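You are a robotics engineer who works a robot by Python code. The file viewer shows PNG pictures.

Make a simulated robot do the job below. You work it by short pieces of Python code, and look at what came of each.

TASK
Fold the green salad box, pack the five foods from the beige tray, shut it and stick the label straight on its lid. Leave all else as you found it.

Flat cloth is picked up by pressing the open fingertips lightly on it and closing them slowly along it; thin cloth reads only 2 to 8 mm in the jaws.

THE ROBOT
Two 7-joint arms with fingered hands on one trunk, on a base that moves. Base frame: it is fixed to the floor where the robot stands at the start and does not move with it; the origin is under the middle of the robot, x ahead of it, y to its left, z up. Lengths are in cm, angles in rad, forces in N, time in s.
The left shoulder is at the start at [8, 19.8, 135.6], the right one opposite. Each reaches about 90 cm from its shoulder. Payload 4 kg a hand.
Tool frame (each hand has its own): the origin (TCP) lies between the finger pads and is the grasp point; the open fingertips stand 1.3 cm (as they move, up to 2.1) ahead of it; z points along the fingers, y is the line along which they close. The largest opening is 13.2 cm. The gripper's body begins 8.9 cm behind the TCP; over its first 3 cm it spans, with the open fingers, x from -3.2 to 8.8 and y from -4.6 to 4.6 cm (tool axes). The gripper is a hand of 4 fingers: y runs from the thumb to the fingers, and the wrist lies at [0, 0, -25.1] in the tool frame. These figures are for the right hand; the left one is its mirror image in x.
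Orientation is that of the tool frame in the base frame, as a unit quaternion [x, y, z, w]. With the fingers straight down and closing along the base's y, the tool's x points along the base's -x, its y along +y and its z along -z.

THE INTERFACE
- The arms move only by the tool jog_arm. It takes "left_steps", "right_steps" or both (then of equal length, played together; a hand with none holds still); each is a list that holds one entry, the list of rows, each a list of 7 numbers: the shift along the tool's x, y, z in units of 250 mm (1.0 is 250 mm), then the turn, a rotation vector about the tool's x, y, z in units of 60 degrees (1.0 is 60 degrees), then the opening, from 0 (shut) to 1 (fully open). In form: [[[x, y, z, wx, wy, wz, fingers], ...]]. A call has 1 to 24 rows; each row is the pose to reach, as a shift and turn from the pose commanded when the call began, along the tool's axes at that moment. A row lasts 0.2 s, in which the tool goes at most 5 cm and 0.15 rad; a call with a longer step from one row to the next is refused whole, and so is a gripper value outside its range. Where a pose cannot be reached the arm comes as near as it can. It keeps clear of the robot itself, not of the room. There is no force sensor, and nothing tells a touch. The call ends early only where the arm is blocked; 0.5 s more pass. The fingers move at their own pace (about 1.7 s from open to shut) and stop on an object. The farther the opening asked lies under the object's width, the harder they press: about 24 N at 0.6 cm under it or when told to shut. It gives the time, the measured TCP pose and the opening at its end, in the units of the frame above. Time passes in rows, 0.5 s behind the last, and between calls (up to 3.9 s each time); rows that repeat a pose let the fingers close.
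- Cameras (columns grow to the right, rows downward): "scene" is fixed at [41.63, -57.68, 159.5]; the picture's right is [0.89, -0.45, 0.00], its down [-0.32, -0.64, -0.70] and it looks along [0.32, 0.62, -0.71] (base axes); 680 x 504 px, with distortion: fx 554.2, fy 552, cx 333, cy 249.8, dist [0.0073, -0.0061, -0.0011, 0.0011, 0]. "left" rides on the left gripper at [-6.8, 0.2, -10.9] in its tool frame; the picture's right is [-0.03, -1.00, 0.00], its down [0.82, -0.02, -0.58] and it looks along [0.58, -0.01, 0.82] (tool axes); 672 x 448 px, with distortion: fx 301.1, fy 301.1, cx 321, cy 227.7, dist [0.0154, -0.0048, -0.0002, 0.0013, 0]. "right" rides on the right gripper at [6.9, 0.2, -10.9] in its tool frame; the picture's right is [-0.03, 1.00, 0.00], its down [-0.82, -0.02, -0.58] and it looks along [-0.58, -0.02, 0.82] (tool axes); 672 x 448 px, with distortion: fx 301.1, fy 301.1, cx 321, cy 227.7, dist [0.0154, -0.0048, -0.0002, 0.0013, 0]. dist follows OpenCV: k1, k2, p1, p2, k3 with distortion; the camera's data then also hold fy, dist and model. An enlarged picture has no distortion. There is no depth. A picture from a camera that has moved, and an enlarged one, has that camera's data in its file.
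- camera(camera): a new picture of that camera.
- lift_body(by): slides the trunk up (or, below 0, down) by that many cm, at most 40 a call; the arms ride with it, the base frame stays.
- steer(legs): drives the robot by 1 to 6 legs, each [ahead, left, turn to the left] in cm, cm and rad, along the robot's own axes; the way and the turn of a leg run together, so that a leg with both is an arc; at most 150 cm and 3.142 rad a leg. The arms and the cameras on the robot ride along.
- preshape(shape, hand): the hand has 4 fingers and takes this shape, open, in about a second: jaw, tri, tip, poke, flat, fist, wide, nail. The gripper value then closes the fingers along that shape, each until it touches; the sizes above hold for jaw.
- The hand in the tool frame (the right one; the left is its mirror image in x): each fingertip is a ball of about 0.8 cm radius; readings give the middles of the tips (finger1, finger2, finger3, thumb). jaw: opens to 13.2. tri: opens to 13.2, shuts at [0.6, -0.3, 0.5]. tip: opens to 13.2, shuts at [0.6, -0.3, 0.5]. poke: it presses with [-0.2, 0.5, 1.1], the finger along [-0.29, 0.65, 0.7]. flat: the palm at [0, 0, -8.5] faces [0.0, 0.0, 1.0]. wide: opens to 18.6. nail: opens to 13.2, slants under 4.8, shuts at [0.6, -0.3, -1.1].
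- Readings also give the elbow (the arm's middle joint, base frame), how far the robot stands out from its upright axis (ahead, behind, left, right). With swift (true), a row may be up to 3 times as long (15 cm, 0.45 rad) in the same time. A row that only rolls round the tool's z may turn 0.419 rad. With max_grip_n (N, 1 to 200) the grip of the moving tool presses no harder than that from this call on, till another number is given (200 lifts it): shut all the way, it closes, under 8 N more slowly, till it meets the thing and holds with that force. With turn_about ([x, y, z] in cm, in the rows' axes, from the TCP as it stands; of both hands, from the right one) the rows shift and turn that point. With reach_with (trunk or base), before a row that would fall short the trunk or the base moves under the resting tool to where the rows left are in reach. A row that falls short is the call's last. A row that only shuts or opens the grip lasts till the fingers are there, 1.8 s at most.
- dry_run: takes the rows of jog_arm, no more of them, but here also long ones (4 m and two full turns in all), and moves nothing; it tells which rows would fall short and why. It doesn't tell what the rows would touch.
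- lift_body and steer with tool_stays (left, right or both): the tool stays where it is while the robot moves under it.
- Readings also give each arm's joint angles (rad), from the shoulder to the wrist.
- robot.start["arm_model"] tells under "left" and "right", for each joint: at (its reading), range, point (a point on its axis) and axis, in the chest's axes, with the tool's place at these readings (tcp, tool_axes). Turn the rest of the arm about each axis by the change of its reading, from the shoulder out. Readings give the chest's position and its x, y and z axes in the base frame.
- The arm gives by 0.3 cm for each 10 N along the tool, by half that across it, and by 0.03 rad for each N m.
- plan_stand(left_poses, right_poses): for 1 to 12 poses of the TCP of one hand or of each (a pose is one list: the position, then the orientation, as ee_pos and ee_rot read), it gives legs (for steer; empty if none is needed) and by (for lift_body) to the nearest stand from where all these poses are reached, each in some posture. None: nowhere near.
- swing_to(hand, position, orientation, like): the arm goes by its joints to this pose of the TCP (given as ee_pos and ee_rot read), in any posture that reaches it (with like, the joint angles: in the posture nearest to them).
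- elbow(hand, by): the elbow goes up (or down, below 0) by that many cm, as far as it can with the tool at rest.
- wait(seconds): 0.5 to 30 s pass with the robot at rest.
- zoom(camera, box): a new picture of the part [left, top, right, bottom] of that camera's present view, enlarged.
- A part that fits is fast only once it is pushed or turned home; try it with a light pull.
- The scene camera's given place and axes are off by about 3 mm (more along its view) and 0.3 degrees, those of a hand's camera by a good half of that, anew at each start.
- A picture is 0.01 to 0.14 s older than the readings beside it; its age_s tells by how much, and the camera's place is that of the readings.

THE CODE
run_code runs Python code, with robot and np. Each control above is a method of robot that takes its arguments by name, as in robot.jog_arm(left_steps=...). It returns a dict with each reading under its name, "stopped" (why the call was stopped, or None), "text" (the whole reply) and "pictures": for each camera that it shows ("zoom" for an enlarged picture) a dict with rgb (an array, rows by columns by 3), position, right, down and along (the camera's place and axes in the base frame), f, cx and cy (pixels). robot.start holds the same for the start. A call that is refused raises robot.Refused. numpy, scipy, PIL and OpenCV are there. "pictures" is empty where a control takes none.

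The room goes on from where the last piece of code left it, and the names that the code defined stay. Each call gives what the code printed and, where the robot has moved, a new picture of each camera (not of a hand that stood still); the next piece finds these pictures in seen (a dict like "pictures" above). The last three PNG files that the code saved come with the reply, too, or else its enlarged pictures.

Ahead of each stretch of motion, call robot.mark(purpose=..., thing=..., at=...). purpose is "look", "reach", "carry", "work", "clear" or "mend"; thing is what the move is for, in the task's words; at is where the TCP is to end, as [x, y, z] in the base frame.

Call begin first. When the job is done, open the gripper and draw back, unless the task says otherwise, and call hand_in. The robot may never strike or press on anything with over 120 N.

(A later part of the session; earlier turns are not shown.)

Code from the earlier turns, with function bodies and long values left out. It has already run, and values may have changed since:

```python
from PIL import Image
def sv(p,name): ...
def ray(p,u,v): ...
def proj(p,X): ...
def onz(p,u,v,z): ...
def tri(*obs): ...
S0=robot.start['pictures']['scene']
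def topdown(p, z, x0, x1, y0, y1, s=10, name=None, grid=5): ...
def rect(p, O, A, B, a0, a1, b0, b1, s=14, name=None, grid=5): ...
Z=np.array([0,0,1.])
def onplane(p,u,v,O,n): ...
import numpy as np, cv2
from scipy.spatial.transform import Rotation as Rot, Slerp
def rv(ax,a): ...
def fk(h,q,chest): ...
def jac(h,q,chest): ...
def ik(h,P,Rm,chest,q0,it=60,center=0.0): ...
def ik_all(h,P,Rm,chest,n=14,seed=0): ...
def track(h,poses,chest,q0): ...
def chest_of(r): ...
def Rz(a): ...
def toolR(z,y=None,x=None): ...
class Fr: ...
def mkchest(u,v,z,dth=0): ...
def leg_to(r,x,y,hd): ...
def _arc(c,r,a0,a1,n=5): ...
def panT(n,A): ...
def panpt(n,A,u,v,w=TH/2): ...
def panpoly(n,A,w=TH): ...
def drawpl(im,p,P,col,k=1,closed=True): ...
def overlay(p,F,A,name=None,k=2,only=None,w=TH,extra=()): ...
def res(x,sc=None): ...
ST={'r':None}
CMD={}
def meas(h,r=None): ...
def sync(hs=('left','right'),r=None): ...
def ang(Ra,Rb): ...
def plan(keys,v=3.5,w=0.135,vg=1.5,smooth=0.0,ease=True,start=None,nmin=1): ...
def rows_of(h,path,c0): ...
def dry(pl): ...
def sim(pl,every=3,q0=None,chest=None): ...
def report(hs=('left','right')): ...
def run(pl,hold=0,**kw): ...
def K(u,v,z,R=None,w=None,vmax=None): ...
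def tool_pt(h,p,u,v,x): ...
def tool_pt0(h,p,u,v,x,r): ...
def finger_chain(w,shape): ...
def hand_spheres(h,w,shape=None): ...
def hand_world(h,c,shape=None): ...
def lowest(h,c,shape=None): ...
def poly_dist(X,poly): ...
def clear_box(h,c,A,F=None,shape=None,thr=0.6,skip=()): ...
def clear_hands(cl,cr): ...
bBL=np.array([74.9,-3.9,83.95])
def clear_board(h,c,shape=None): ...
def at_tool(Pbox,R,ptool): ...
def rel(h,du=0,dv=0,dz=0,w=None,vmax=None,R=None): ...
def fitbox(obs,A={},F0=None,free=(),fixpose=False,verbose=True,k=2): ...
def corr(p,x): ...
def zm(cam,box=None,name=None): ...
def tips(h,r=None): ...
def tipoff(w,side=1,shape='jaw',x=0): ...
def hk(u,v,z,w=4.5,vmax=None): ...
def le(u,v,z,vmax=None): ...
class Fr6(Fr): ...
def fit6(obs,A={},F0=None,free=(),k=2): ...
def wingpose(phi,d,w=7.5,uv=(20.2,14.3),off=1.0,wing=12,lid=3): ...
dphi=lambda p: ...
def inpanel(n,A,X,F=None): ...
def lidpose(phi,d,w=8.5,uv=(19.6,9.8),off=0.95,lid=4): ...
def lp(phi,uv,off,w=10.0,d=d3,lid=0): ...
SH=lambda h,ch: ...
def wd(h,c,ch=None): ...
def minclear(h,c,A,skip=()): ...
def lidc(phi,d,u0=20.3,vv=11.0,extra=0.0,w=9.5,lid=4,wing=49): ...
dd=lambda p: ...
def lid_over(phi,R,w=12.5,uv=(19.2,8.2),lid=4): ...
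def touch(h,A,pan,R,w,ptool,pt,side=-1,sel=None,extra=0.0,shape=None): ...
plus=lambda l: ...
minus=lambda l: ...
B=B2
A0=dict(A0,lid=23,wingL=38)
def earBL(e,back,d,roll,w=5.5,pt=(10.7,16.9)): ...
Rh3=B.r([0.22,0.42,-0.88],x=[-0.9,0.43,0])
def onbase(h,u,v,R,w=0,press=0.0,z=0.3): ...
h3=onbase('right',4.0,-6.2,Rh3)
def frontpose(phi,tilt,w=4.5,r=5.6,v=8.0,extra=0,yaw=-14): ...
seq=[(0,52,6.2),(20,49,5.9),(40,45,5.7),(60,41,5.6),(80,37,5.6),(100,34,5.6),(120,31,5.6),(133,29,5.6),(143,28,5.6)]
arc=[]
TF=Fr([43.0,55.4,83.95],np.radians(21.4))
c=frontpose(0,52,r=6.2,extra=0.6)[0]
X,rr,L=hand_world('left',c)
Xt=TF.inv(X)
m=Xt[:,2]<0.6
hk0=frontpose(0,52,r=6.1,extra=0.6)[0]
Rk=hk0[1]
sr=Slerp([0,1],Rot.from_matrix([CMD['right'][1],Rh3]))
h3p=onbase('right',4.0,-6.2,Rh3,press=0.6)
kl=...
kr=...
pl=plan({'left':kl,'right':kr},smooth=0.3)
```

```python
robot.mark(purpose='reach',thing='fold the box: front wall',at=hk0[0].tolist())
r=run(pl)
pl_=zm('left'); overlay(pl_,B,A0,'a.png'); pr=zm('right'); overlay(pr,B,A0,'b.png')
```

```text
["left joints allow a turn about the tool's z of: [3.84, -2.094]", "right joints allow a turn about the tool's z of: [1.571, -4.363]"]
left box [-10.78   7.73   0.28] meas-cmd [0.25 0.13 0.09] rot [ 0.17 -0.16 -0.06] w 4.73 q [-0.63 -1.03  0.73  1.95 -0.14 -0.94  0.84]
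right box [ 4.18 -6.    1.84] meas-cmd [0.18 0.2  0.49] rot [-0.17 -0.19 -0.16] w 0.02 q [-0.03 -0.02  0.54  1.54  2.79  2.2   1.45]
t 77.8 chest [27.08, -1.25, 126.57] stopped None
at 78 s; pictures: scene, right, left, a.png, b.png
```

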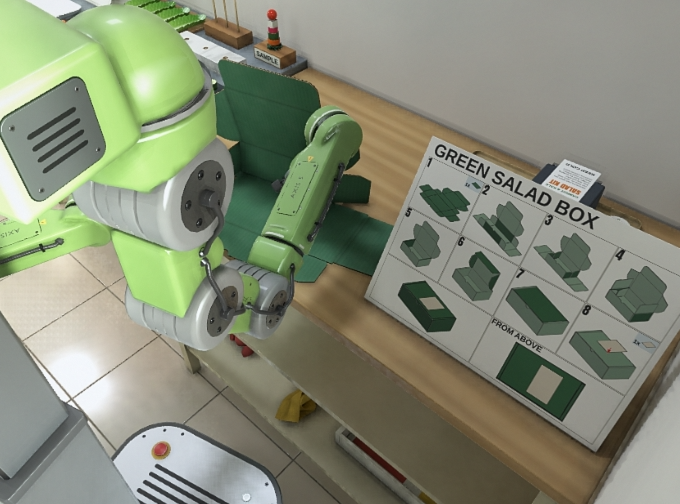

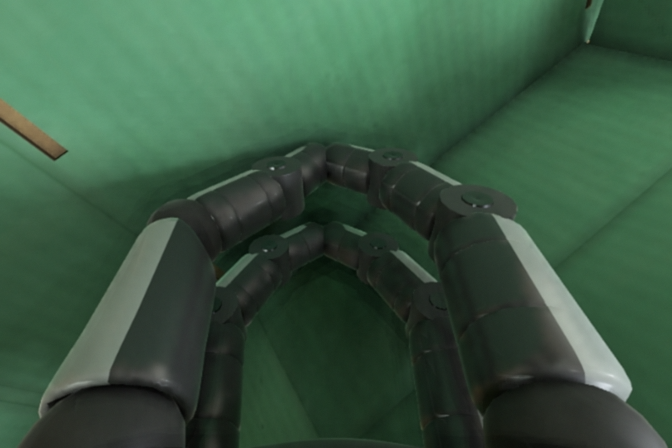

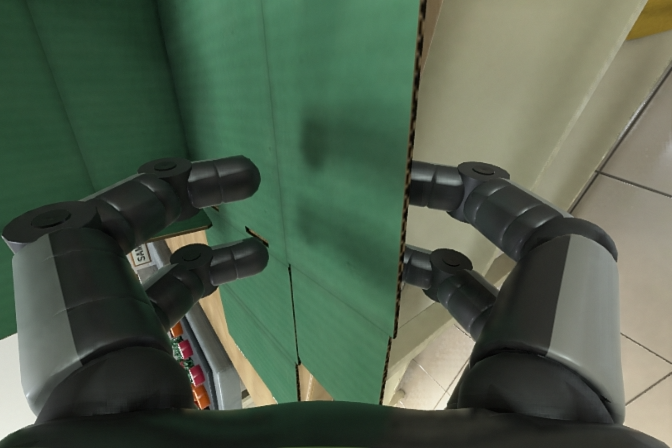

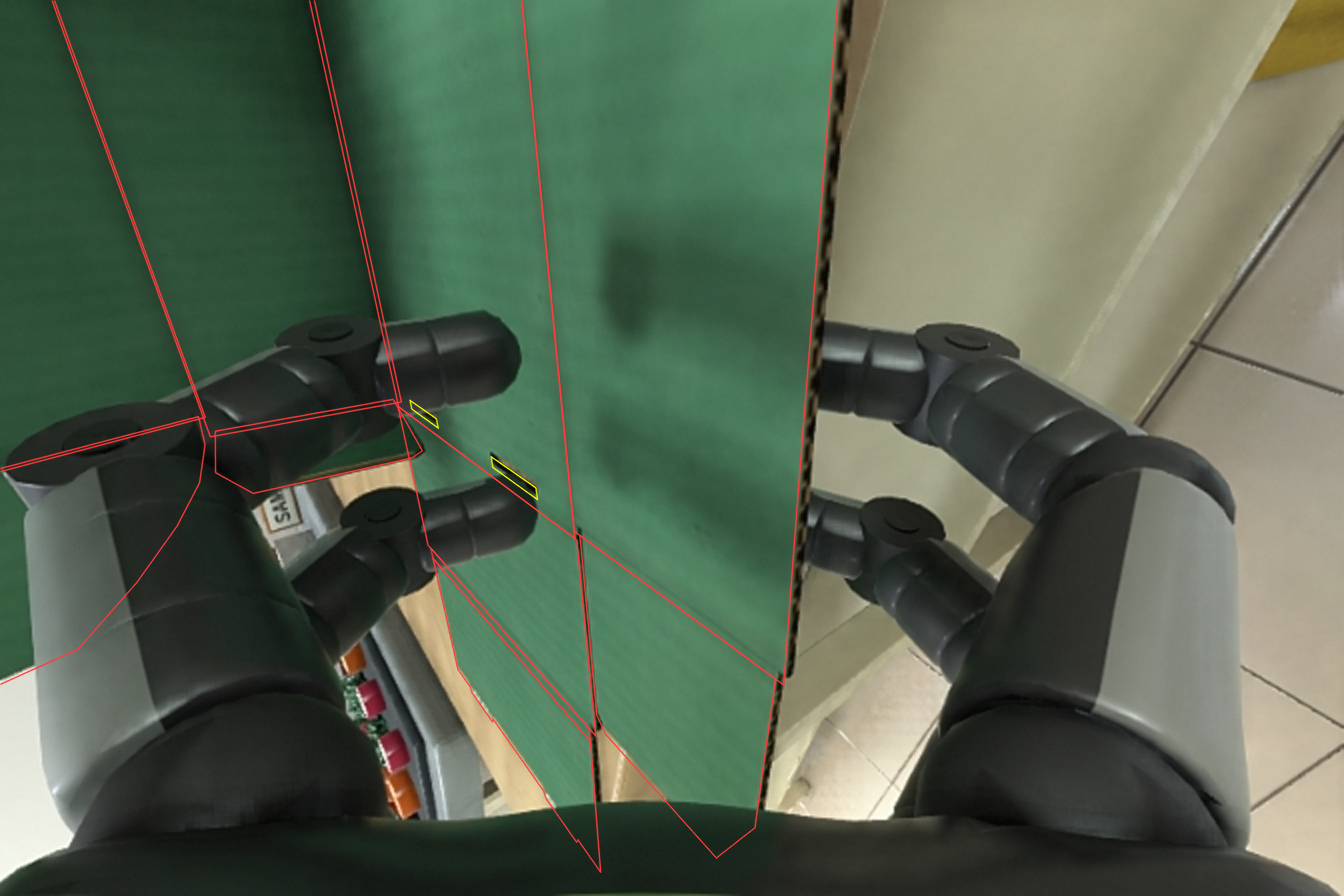

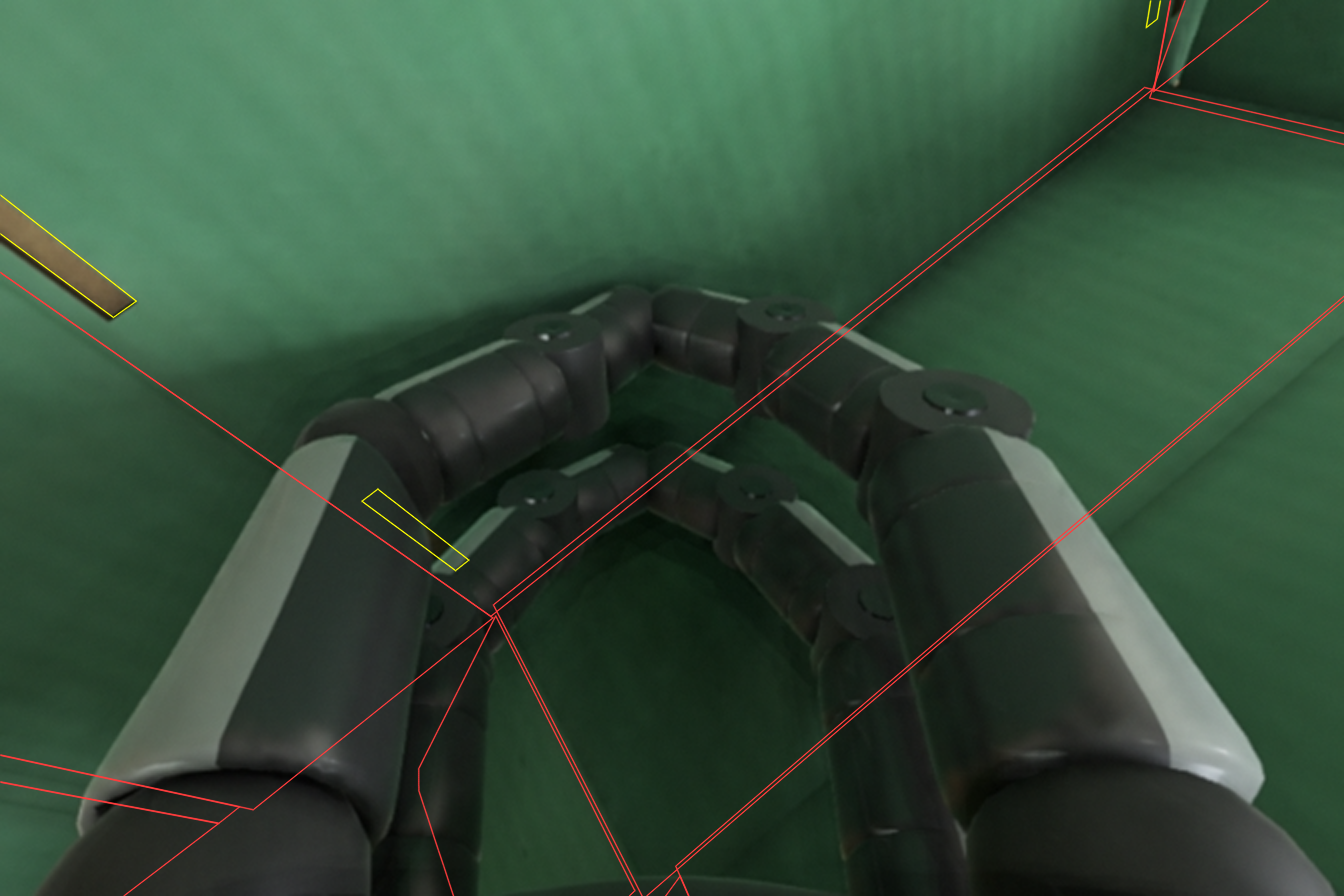

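```python
ret=[frontpose(f,t)[0] for f,t in ((120,31),(95,33),(68,35))]
robot.mark(purpose='work',thing='fold the box: raise the front wall and crease it',at=arc[-1][0].tolist())
pl=plan({'left':[arc[0]+(0.7,)]+arc[1:]+[arc[-1]+(0.5,)]},v=1.5)
r=run(pl); pl_=zm('left'); overlay(pl_,B,dict(A0,front=143),'a.png')
```

```text
["left joints allow a turn about the tool's z of: [3.84, -2.269]"]
left box [-0.62  7.8   4.66] meas-cmd [ 0.08  0.19 -0.25] rot [ 0.32  0.13 -0.14] w 4.7 q [-0.35 -0.51  1.04  1.55  0.59 -1.96  0.83]
right box [ 4.31 -6.13  2.06] meas-cmd [0.31 0.07 0.71] rot [-0.13 -0.34 -0.19] w 0.02 q [-0.02 -0.05  0.6   1.5   2.79  2.2   1.45]
t 80.6 chest [27.16, -1.08, 126.33] stopped None
at 81 s; pictures: scene, left, a.png
```

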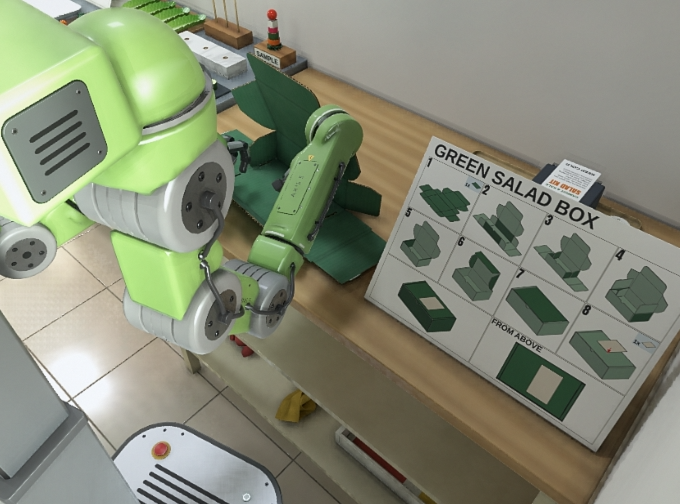

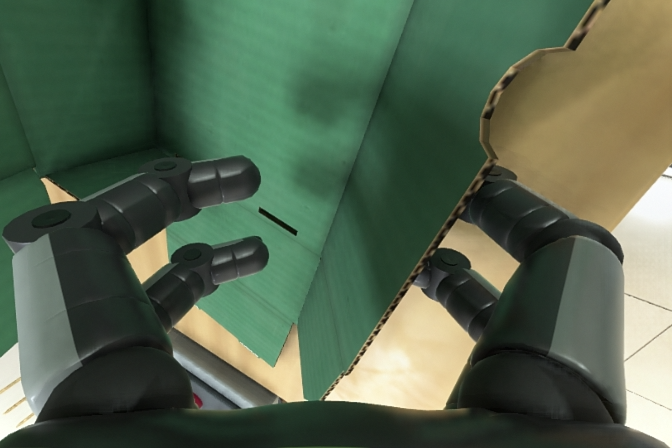

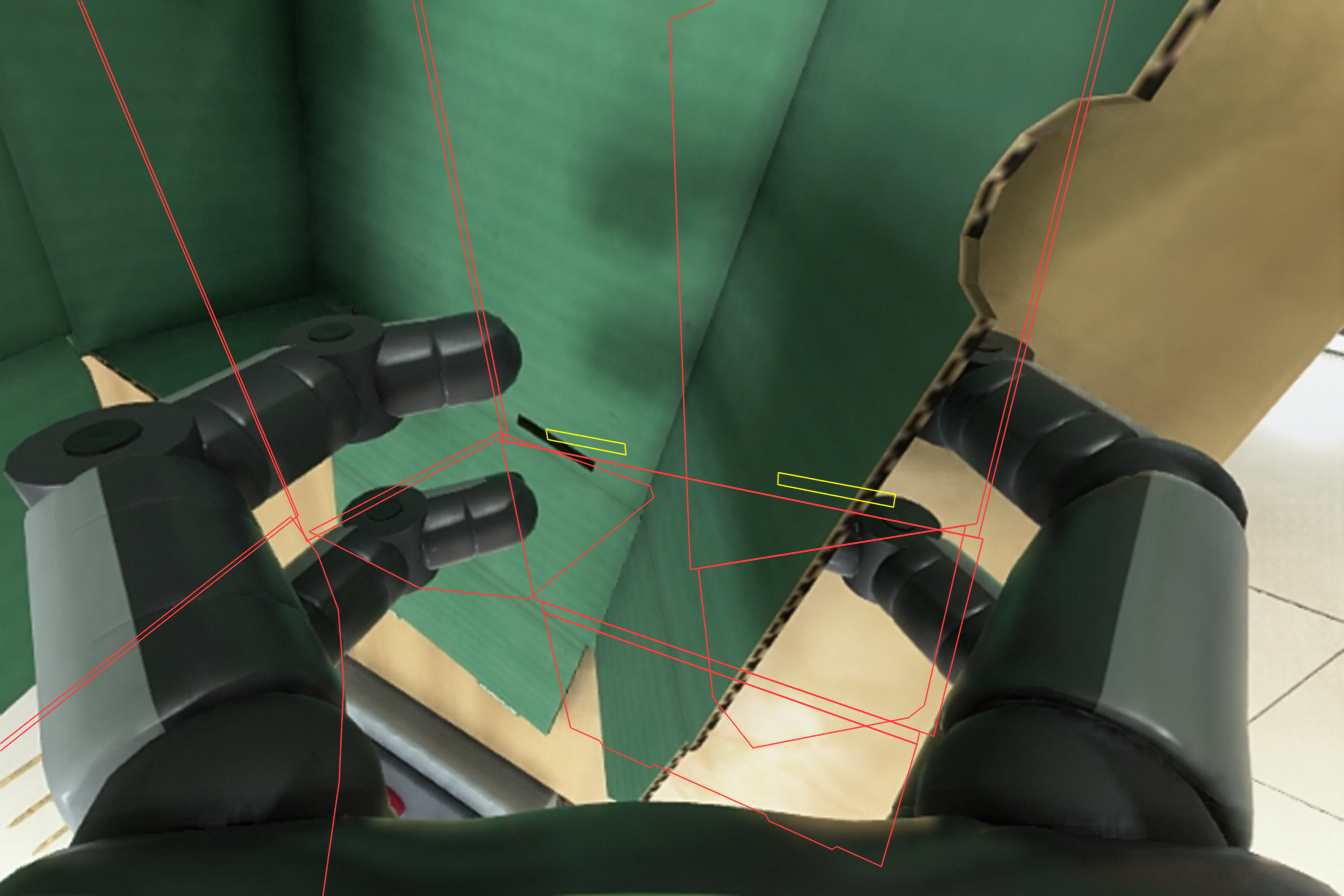

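```python
ps=zm('scene',[190,30,430,320],'a.png'); pr=zm('right',None,'b.png')
s1=zm('scene'); d=np.abs(s1['rgb'].astype(float)-S0['rgb'].astype(float)).mean(2); Image.fromarray(np.clip(d*4,0,255).astype('uint8')).save('c.png')
```

```text
at 81 s; pictures: a.png, b.png, c.png
```

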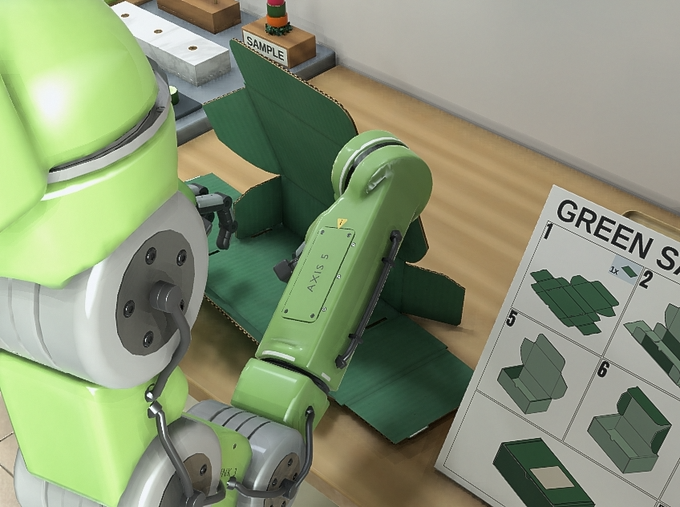

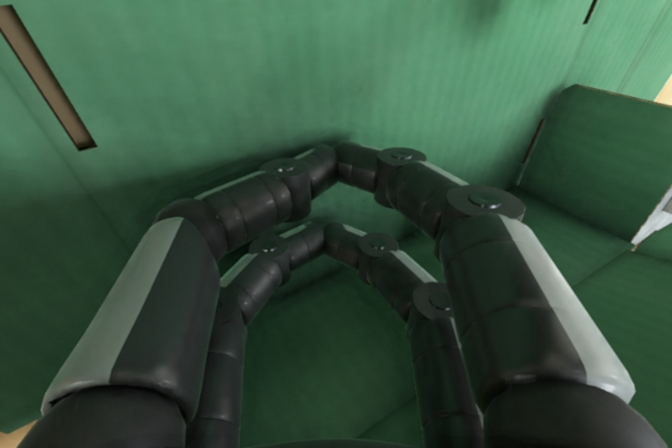

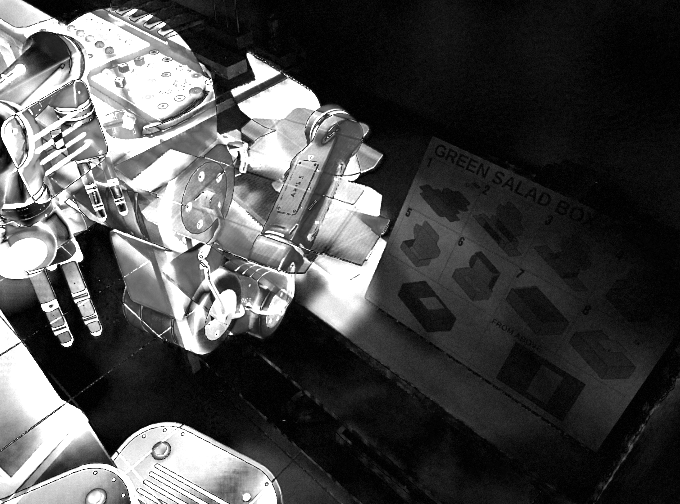

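```python
two=lambda a:(a[0]*2+0.5,a[1]*2+0.5)
ob=[(pl_,'base',(-4.05,11.45),(556,443)),(pl_,'front',(-15.1,-1.0),(1132,95)),(pl_,'front',(-15.1,1.0),(980,316)),(pl_,'front',(-15.1,11.83),(688,746)),(pl_,'inL',(-7.1,27.67),(548,733)),(pl_,'base',(7.65,11.83),(316,298)),
(pr,'base',(-2.5,-11.45),two((87,148))),(pr,'base',(-2.5,11.45),two((587,22))),(pr,'base',(4.05,11.45),two((532,142))),
(ps,'inR',(-7.1,-27.67),two((394,442))),(ps,'earBR',(13.4,-19.05),two((464,289))),(ps,'wingL',(27.1,17.6),two((204,106))),(ps,'wingL',(21.6,17.6),two((218,138)))]
F6,A=fit6(ob,A=dict(A0,front=65),F0=Fr(B.p(3,0,0),B.th-0.4),free=('front','back','lid','sideR','earBR'))
overlay(pl_,F6,A,'a.png'); overlay(ps,F6,A,'b.png'); overlay(pr,F6,A,'c.png')
print(TF.inv(F6.p(panpoly('inR',A))).round(1)); print(TF.inv(bBL),TF.inv(F6.p(panpoly('inL',A))).round(1)[[2,-1]])
print(F6.inv(tips('right')),F6.inv(tips('left')))
```

```text
pose [72.32 28.05 84.87] yaw,pitch,roll [13.55 -3.19 -0.68] in old frame [ 1.34 -0.46  0.92] {'front': 50.9, 'back': 85.9, 'lid': 24.6, 'sideR': 0.7, 'earBR': -26.1} res [0.09 0.15 0.07 0.32 0.26 0.22 0.07 0.4  0.09 0.1  0.1  0.32 0.22]
[[  7.3 -55.3   2. ]
 [ 21.8 -57.3   1.2]
 [ 20.6 -64.5   1.3]
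 [ 19.  -64.3   1.4]
 [ 18.8 -64.6   1.4]
 [ 16.3 -64.3   1.6]
 [ 16.2 -63.9   1.6]
 [ 11.  -63.2   1.9]
 [ 10.8 -63.5   1.9]
 [  8.3 -63.2   2. ]
 [  8.2 -62.8   2. ]
 [  6.6 -62.6   2.1]]
[  8.06 -66.85   0.  ] [[28.1 -9.7  0.5]
 [14.1 -7.8  1.3]]
[[ 0.36 -3.65  1.02]
 [ 3.81 -4.46  1.12]
 [ 3.9  -5.23  0.6 ]
 [ 0.32 -4.45  0.68]] [[ -5.31   5.27   6.01]
 [ -6.2    8.67   5.69]
 [-11.16   7.44   2.65]
 [-10.68   3.78   2.63]]
at 81 s; pictures: a.png, b.png, c.png
```

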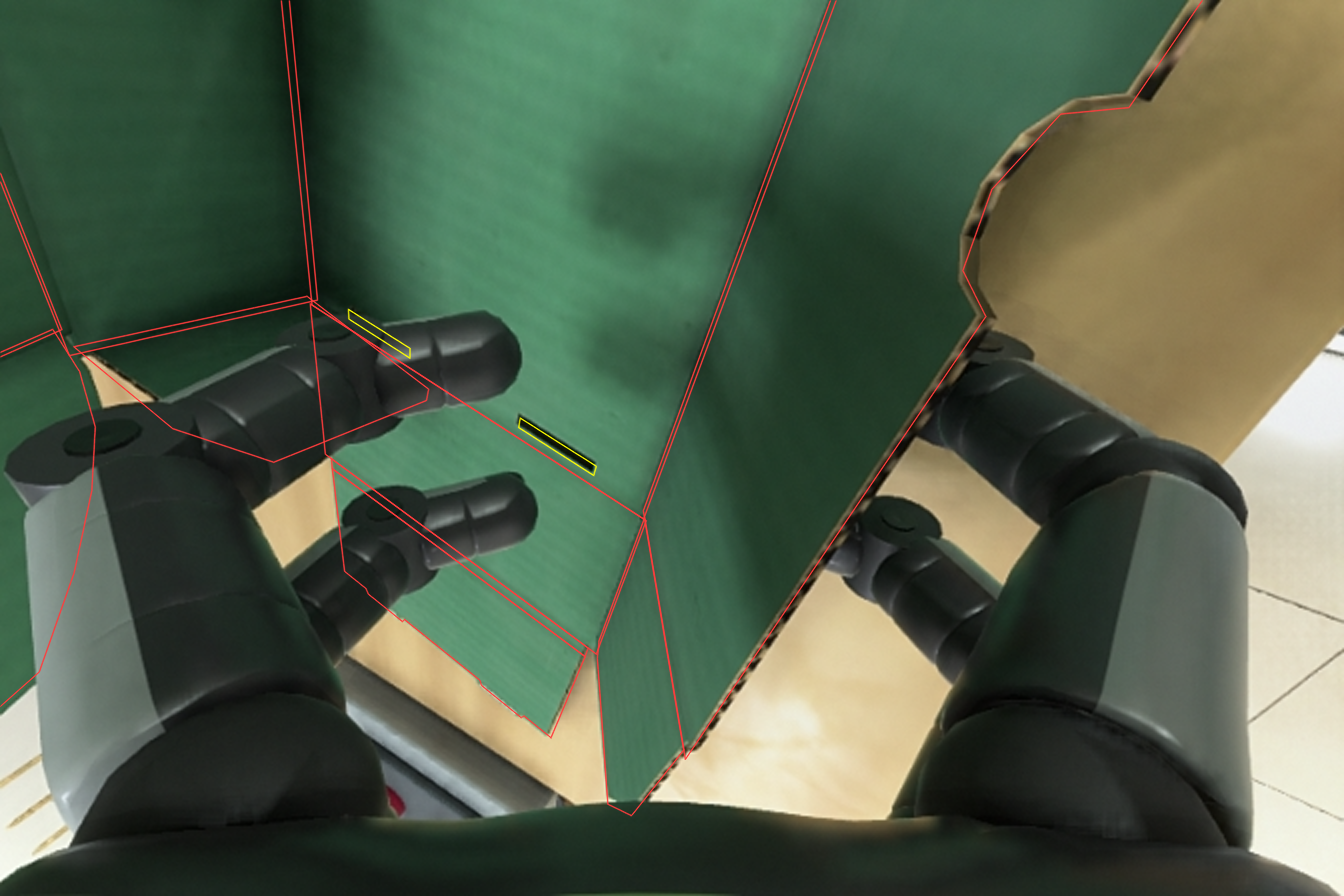

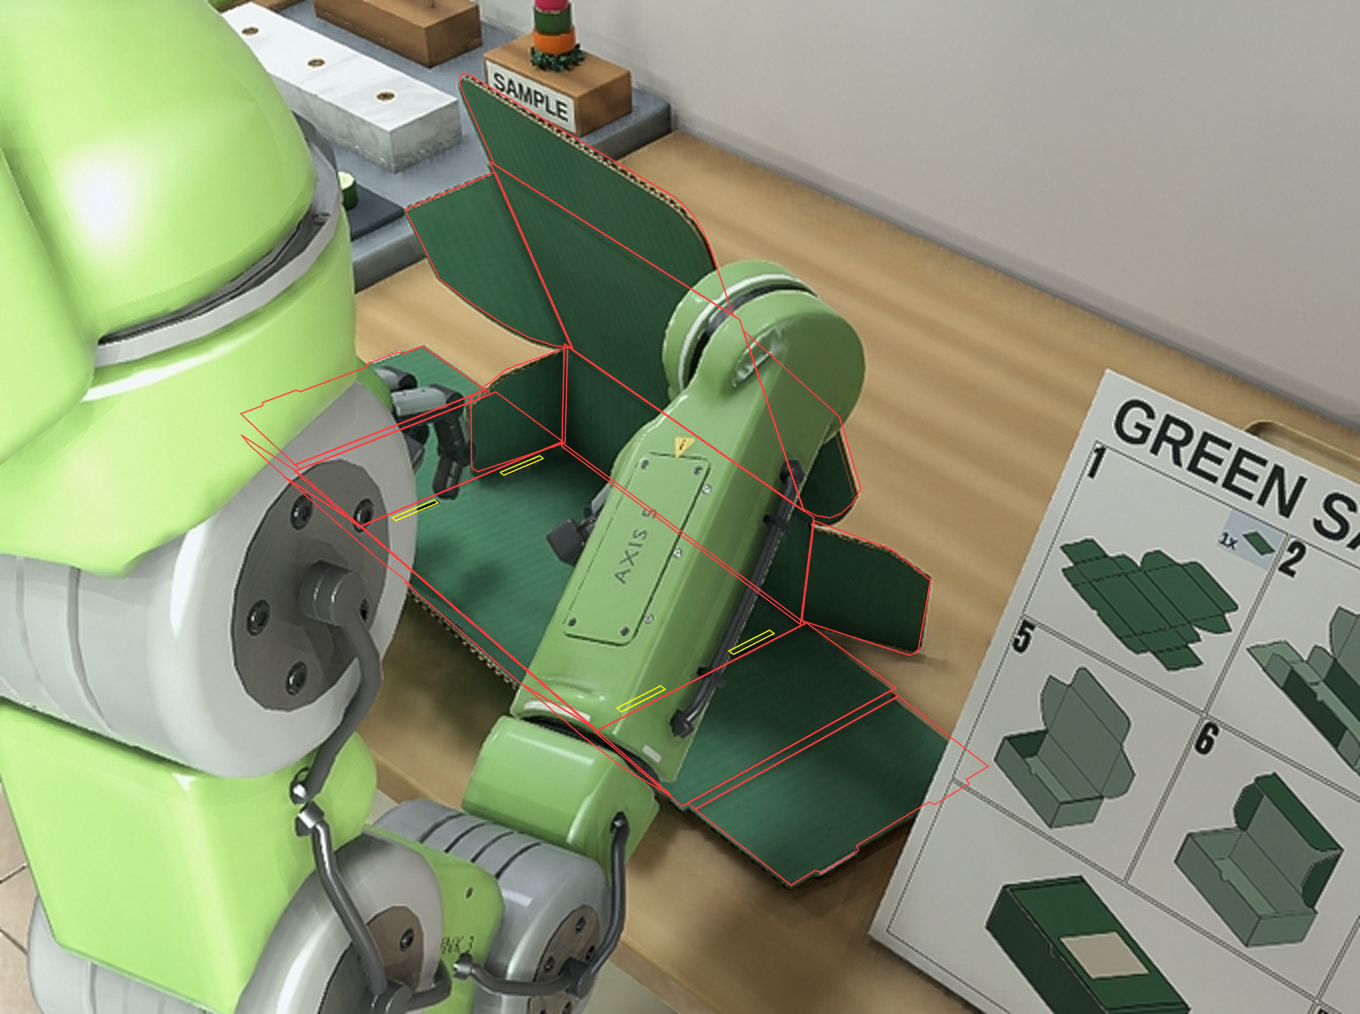

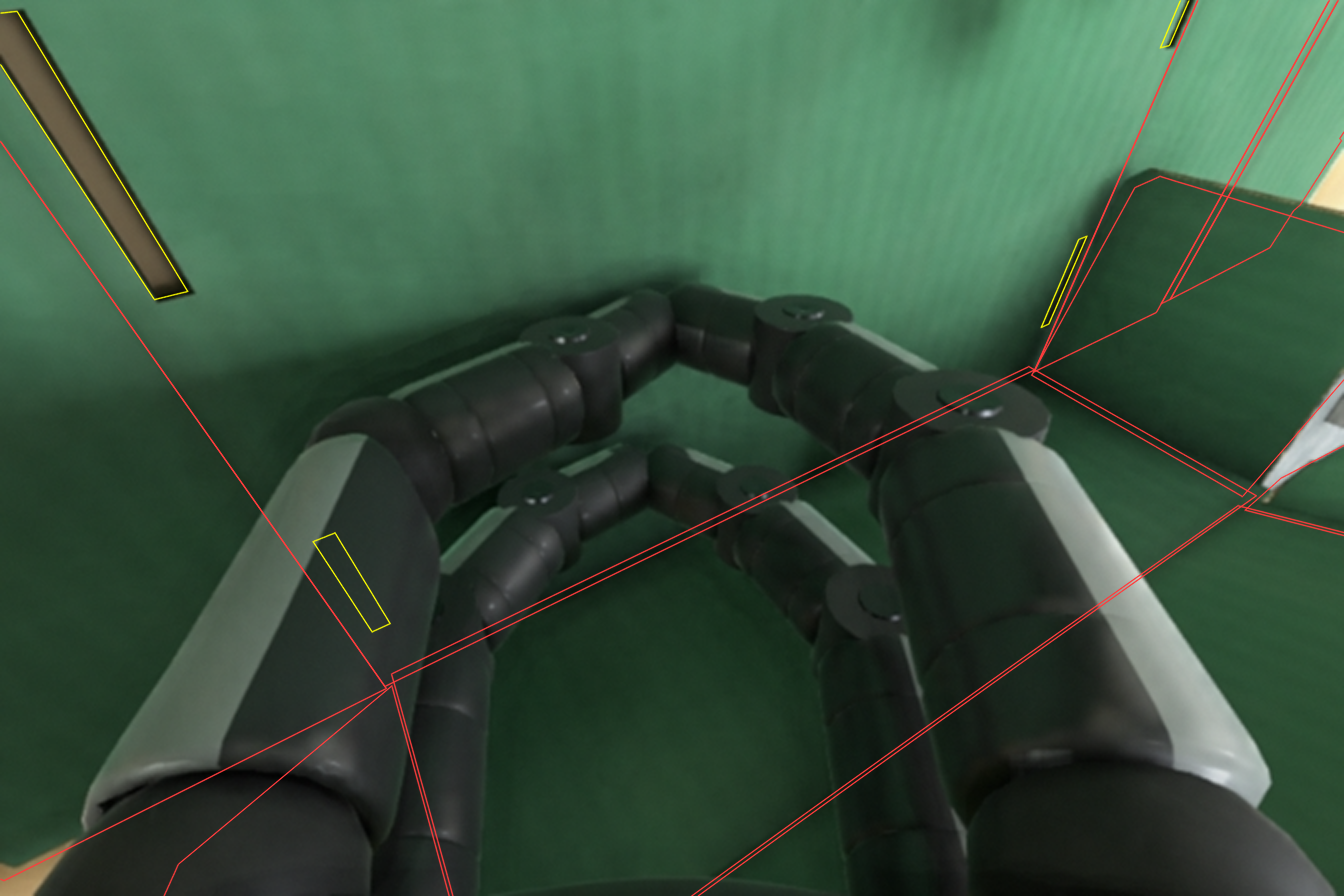

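```python
Bc=Fr([72.3,28.05,83.95],np.radians(13.55)); Bn=Fr([64.3,29.4,83.95],np.radians(36.0))
B=Bn
Rh4b=toolR([0.12,0,-0.99],y=[0,1,0])
h4=onbase('right',2.7,-4.3,B.R@Rh4b,w=13.2); print(lowest('right',h4),clear_box('right',h4,dict(A0,front=143),thr=1.5),clear_board('right',h4))
def frontpose(phi,tilt,w=4.5,r=5.9,v=7.0,extra=0,yaw=-20):
    t=np.radians(tilt); d=Rz(np.radians(yaw))@np.array([np.sin(t),0,-np.cos(t)]); AA=dict(A0,front=phi)
    R=B.r(d,x=[0.15,1,0])
    return touch('left',AA,'front',R,w,tipoff(w,-1,'nail'),(-7.65-r,v),sel=minus,extra=extra),AA
for v,yaw in ((7,-20),(8,-30)):
  for f,t in ((27,48),(60,45),(90,42),(120,40),(143,38)):
    c,AA=frontpose(f,t,v=v,yaw=yaw); print(v,f,clear_box('left',c,dict(AA,earFL=-45 if f>130 else 0),thr=1.2),clear_hands(c,h4),round(wd('left',c),1),inpanel('front',AA,c[0]+np.array([tipoff(4.5,-1,x=s,shape='nail') for s in (-1.8,1.8)])@c[1].T).ravel())
```

```text
(np.float64(0.29999999999999716), 'tip+') {'base': (-0.0, 'tip+'), 'front': (1.12, 'mid+'), 'lid': (-0.28, 'wrist'), 'tuck': (-2.44, 'wrist'), 'earFR': (1.41, 'mid-'), 'sideR': (0.07, 'tip-')} (23.0, 'tip-')
7 27 {'front': (0.0, 'tip-')} (6.0, 'mid+', 'cam') 25.6 [-14.04   5.27  -0.89 -13.06   8.73  -0.8 ]
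7 60 {'front': (0.0, 'tip-')} (5.0, 'mid+', 'cam') 24.2 [-13.93   5.26  -1.38 -13.17   8.74  -0.8 ]
7 90 {'front': (0.0, 'tip-')} (4.3, 'mid+', 'palm') 25.2 [-13.73   5.26  -1.64 -13.37   8.74  -0.8 ]
7 120 {'front': (0.0, 'tip-')} (2.7, 'tip+', 'prox+') 27.9 [-13.5    5.26  -1.69 -13.6    8.74  -0.8 ]
7 143 {'front': (0.0, 'tip-')} (1.5, 'tip+', 'prox+') 30.6 [-13.34   5.25  -1.56 -13.76   8.75  -0.8 ]
8 27 {'front': (0.0, 'tip-')} (7.0, 'mid+', 'cam') 26.0 [-14.24   6.34  -0.8  -12.86   9.66  -0.86]
8 60 {'front': (0.0, 'tip-')} (6.2, 'mid+', 'cam') 24.7 [-14.13   6.33  -1.45 -12.97   9.67  -0.8 ]
8 90 {'front': (0.0, 'tip-')} (5.3, 'mid+', 'palm') 25.6 [-13.89   6.32  -1.88 -13.21   9.68  -0.8 ]
8 120 {'front': (0.0, 'tip-')} (3.6, 'tip+', 'prox+') 28.3 [-13.58   6.31  -2.03 -13.52   9.69  -0.8 ]
8 143 {'front': (0.0, 'tip-')} (2.5, 'tip+', 'prox+') 31.0 [-13.35   6.3   -1.92 -13.75   9.7   -0.8 ]
at 81 s; pictures: none, as the robot has not moved
```

```python
B=Bc; sync(('left',))
robot.mark(purpose='mend',thing='fold the box: take a wider hold on the base after it turned',at=B.p(3.2,-4.3,2).tolist())
r=run(plan({'left':[rel('left',-3,0,-0.6),rel('left',-6.5,0.5,-0.6)]},v=2))
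r=robot.lift_body(by=5); sync(r=r); report()
A0.update(front=27,back=82,lid=23,earBR=-30)
ps=zm('scene',[190,30,430,320]); overlay(ps,B,A0,'a.png'); pl_=zm('left'); overlay(pl_,B,A0,'b.png'); pr=zm('right'); overlay(pr,B,A0,'c.png')
```

```text
["left joints allow a turn about the tool's z of: [3.84, -2.269]"]
left box [-13.81   6.8    4.28] meas-cmd [ 0.2  -0.14  0.22] rot [-0.16 -0.27  0.32] w 4.36 q [-0.33 -0.75  1.04  1.77  0.59 -1.93  0.81]
right box [ 1.84 -4.8   1.68] meas-cmd [-0.04  0.12  0.33] rot [-0.2  -0.22 -0.16] w 0.02 q [-0.03 -0.05  0.59  1.5   2.79  2.19  1.45]
t 82.2 chest [27.16, -1.13, 126.33] stopped None
left box [-13.87   6.82   9.12] meas-cmd [0. 0. 0.] rot [0. 0. 0.] w 4.41 q [-0.33 -0.74  1.03  1.78  0.6  -1.94  0.81]
right box [ 1.97 -4.7   6.76] meas-cmd [0. 0. 0.] rot [0. 0. 0.] w 0.02 q [-0.03 -0.05  0.61  1.5   2.79  2.19  1.45]
t 83.6 chest [27.36, -1.17, 131.22] stopped None
at 84 s; pictures: scene, right, left, a.png, b.png, c.png
```

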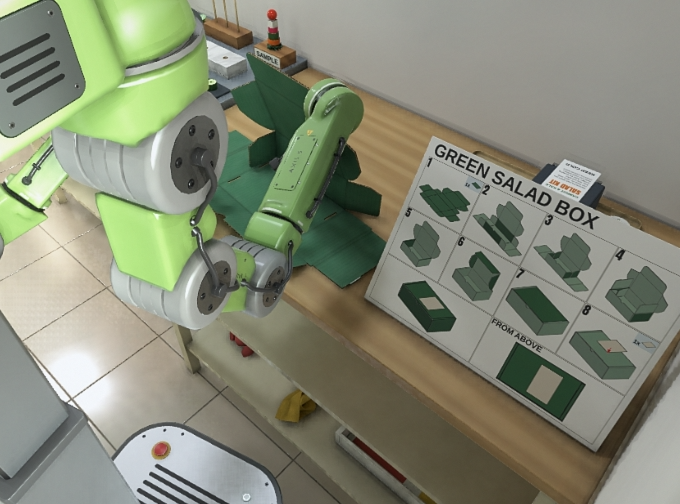

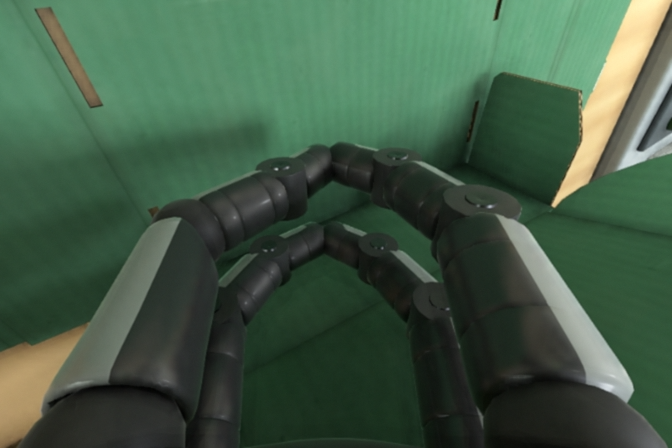

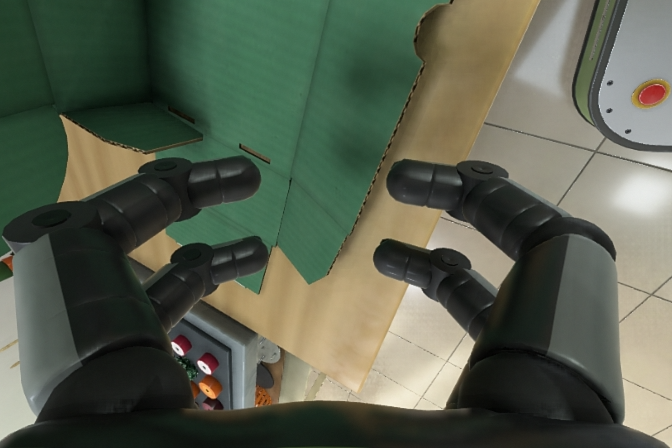

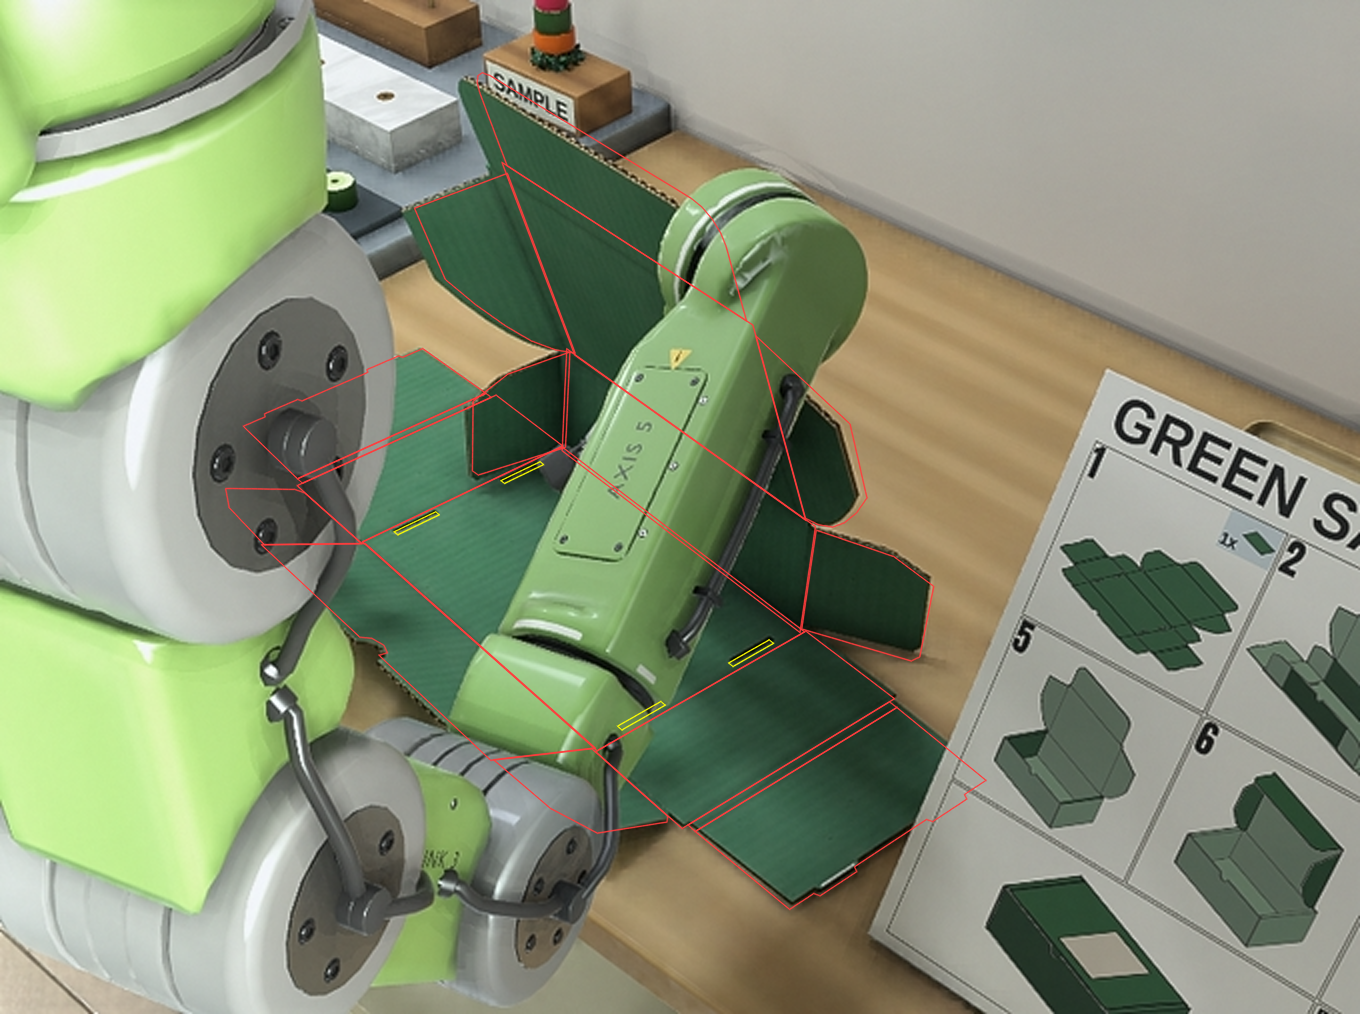

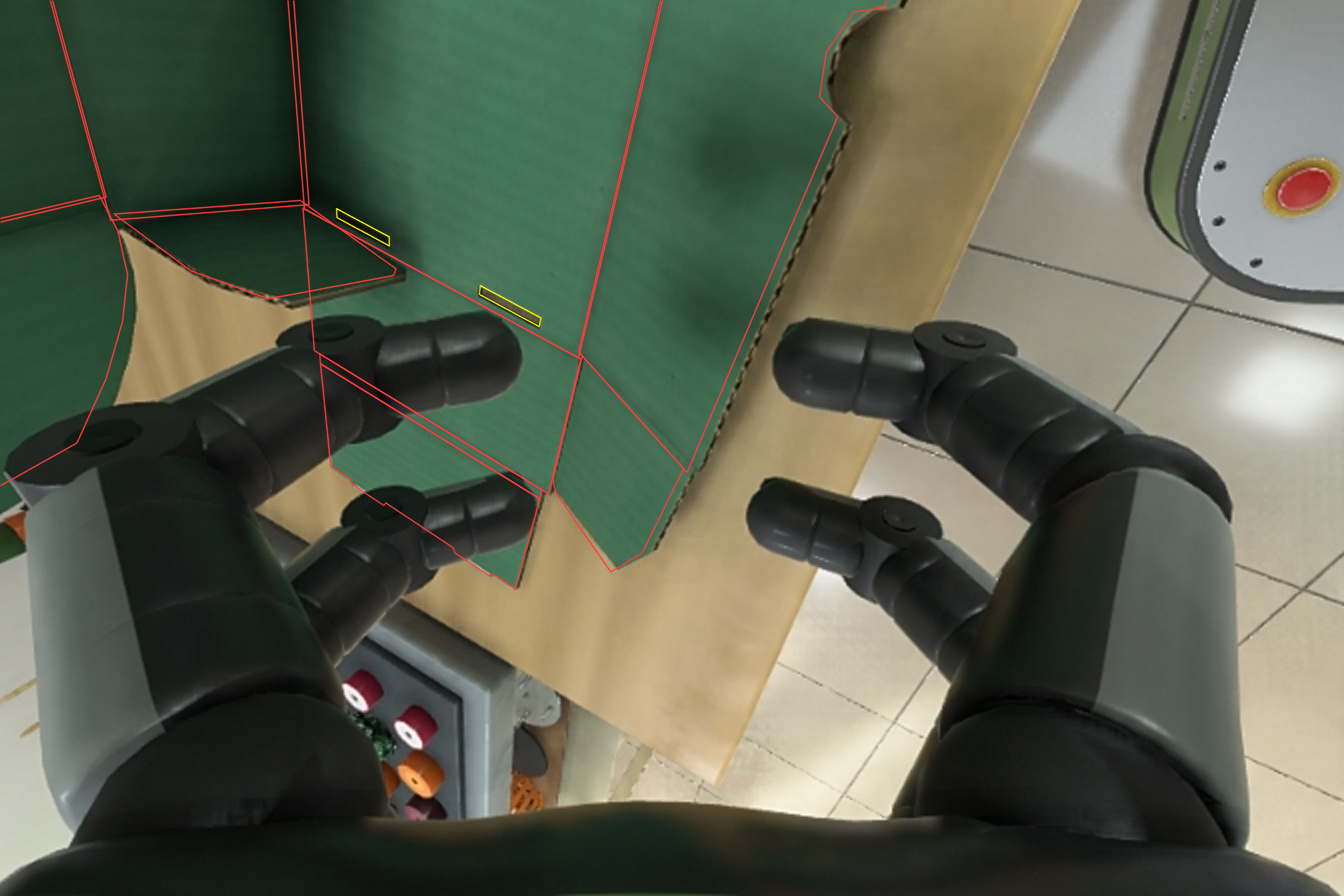

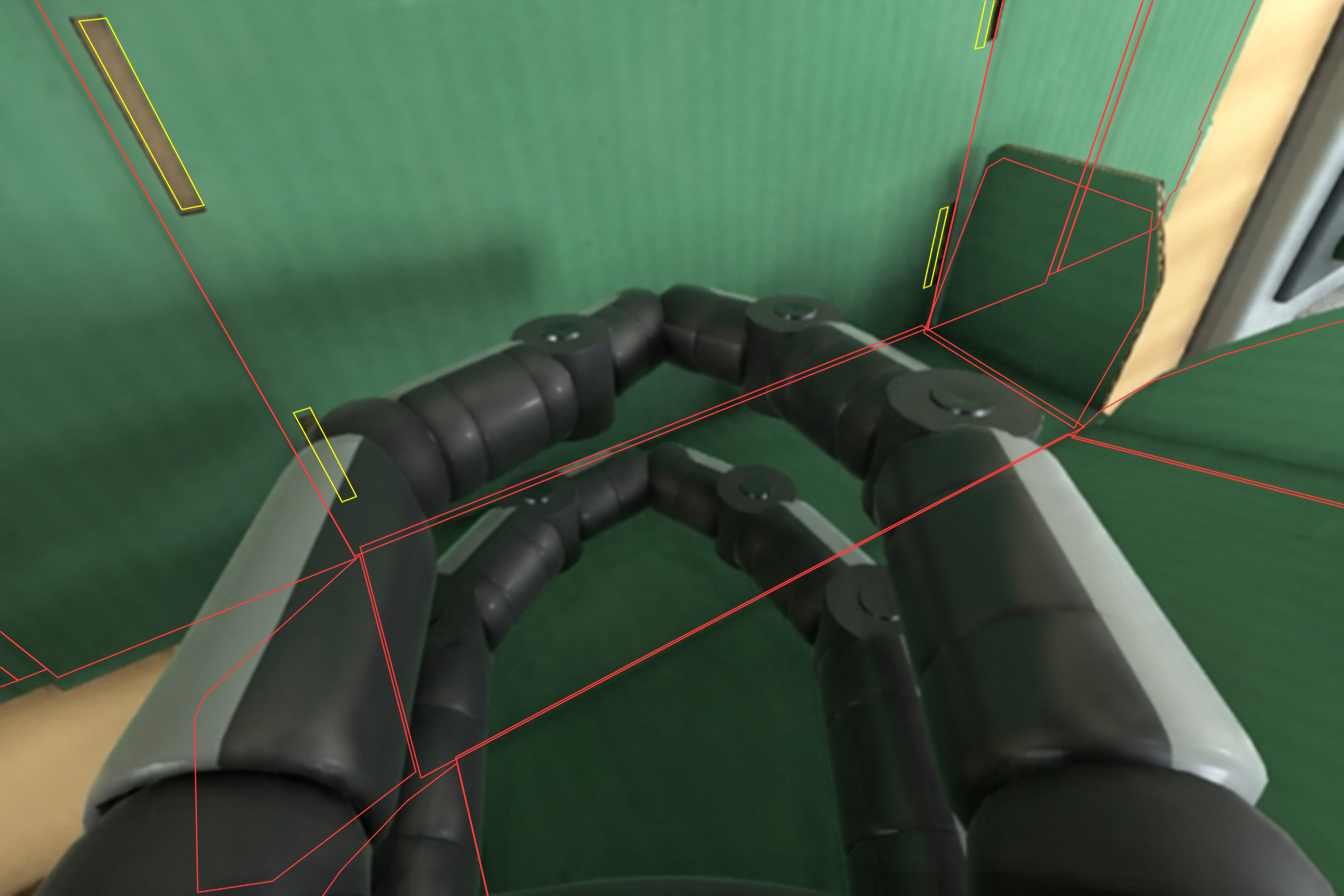

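```python
A0.update(back=85,lid=24,earBL=87)
def hold_wide(F,tilt,press=0.0,u=1.4,v=-4.3,w=13.2,yaw=0):
    t=np.radians(tilt); R=F.R@Rz(np.radians(yaw))@toolR([np.sin(t),0,-np.cos(t)],y=[0,1,0])
    tipn=np.array([1.8,0,0.5]); return (F.p(u,v,0.3+0.8-press)-R@tipn,R,w)
def lerpF(Fa,Fb,s): return Fr(Fa.o+(Fb.o-Fa.o)*s,Fa.th+(Fb.th-Fa.th)*s)
kr=[hold_wide(Bc,22,-3.5),hold_wide(Bc,22,-0.8)+(1.5,),hold_wide(Bc,22,0.5)+(0.7,)]
pl1=plan({'right':kr}); q1=sim(pl1,3); print([clear_box('right',c,A0) for c in pl1['right']])
B=Bn
hk1=frontpose(27,42,v=7.6,yaw=-26,extra=0.5)[0]; Rk=hk1[1]
kr=[hold_wide(lerpF(Bc,Bn,s),22-8*s,0.5)+(1.5,) for s in (0.33,0.66,1.0)]+[None,hold_wide(Bn,14,1.0)]
kl=[(hk1[0]+B.R@np.array([-2.0,1.5,7]),Rk,4.5),(hk1[0]+B.R@np.array([-4.0,1,6]),None,None),(hk1[0]+B.R@np.array([-4.2,0.5,3]),None,None),(hk1[0]+B.R@np.array([-3.3,0.3,-0.8]),None,None,2.0),hk1+(1.5,)]
pl2=plan({'right':kr,'left':kl},start={'right':pl1['right'][-1],'left':CMD['left']},smooth=0.3); sim(pl2,3,q0=q1)
print([clear_hands(a,b)[0] for a,b in zip(pl2['left'],pl2['right'])],[round(wd('left',c)) for c in pl2['left']]); print([clear_box('left',c,A0) for c in pl2['left']],lowest('left',hk1))
B=Bc
```

```text
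right 14 rows; max err 0.00 cm 0.000 rad
   0 [-0.05 -0.05  0.61  1.5   2.75  2.19  1.45] 0.00 elbow [-26. -28.  18.]
   3 [-0.17 -0.05  0.63  1.51  2.52  2.19  1.46] 0.00 elbow [-26. -27.  18.]
   6 [-0.28 -0.05  0.64  1.47  2.3   2.18  1.48] 0.00 elbow [-27. -26.  19.]
   9 [-0.38 -0.04  0.64  1.42  2.12  2.15  1.52] 0.00 elbow [-27. -25.  19.]
   12 [-0.38 -0.03  0.56  1.4   2.19  2.03  1.61] 0.00 elbow [-28. -25.  18.]
   13 [-0.38 -0.03  0.55  1.4   2.2   2.02  1.62] 0.00 elbow [-28. -25.  18.]
[{'lid': (-1.81, 'wrist'), 'tuck': (-1.74, 'wrist'), 'wingR': (-1.53, 'wrist')}, {'lid': (-1.57, 'wrist'), 'tuck': (-2.16, 'wrist'), 'wingR': (-1.18, 'wrist')}, {'lid': (-1.09, 'wrist'), 'tuck': (-2.41, 'wrist'), 'wingR': (-0.65, 'wrist')}, {'lid': (-0.59, 'wrist'), 'tuck': (-2.2, 'wrist'), 'wingR': (0.04, 'wrist')}, {'lid': (-0.09, 'wrist'), 'tuck': (-1.87, 'wrist')}, {'lid': (0.39, 'wrist'), 'tuck': (-1.39, 'wrist')}, {'tuck': (-0.74, 'wrist')}, {'tuck': (-0.05, 'wrist')}, {}, {}, {}, {'base': (0.51, 'tip+'), 'sideR': (0.55, 'tip-')}, {'base': (-0.16, 'tip+'), 'sideR': (-0.08, 'tip-')}, {'base': (-0.5, 'tip+'), 'sideR': (-0.37, 'tip-')}]
right 15 rows; max err 0.00 cm 0.000 rad
   0 [-0.38 -0.03  0.55  1.4   2.21  2.02  1.61] 0.00 elbow [-30. -19.  18.]
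   3 [-0.39 -0.04  0.56  1.41  2.23  2.04  1.55] 0.00 elbow [-30. -19.  18.]
   6 [-0.41 -0.04  0.58  1.4   2.26  2.06  1.46] 0.00 elbow [-30. -18.  18.]
   9 [-0.45 -0.04  0.61  1.37  2.3   2.13  1.28] 0.00 elbow [-30. -18.  18.]
   12 [-0.46 -0.04  0.61  1.37  2.3   2.12  1.28] 0.00 elbow [-30. -18.  18.]
   14 [-0.46 -0.04  0.6   1.36  2.31  2.11  1.29] 0.00 elbow [-30. -18.  18.]
left 15 rows; max err 0.00 cm 0.000 rad
   0 [-0.31 -0.76  1.    1.84  0.6  -1.9   0.77] 0.00 elbow [-44.  18.  20.]
   3 [-0.22 -0.91  0.79  2.13  0.61 -1.66  0.54] 0.00 elbow [-52.  19.  20.]
   6 [-0.1  -1.01  0.55  2.35  0.66 -1.43  0.27] 0.00 elbow [-58.  18.  22.]
   9 [-0.19 -0.98  0.4   2.35  0.56 -1.26  0.27] 0.00 elbow [-60.  20.  22.]
   12 [-0.18 -0.86  0.33  2.25  0.54 -1.19  0.23] 0.00 elbow [-58.  20.  20.]
   14 [-0.17 -0.79  0.34  2.22  0.57 -1.26  0.25] 0.00 elbow [-56.  19.  19.]
[4.1, 5.7, 7.4, 8.4, 9.3, 10.4, 10.9, 10.3, 9.2, 8.2, 7.7, 7.6, 7.0, 6.2, 5.9] [29, 28, 26, 25, 24, 23, 23, 23, 24, 25, 27, 29, 29, 30, 30]
[{}, {}, {}, {}, {}, {}, {}, {}, {}, {}, {}, {}, {}, {}, {'front': (0.5, 'tip-')}] (np.float64(-0.4169903284280707), 'mid-')
at 84 s; pictures: none, as the robot has not moved
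```

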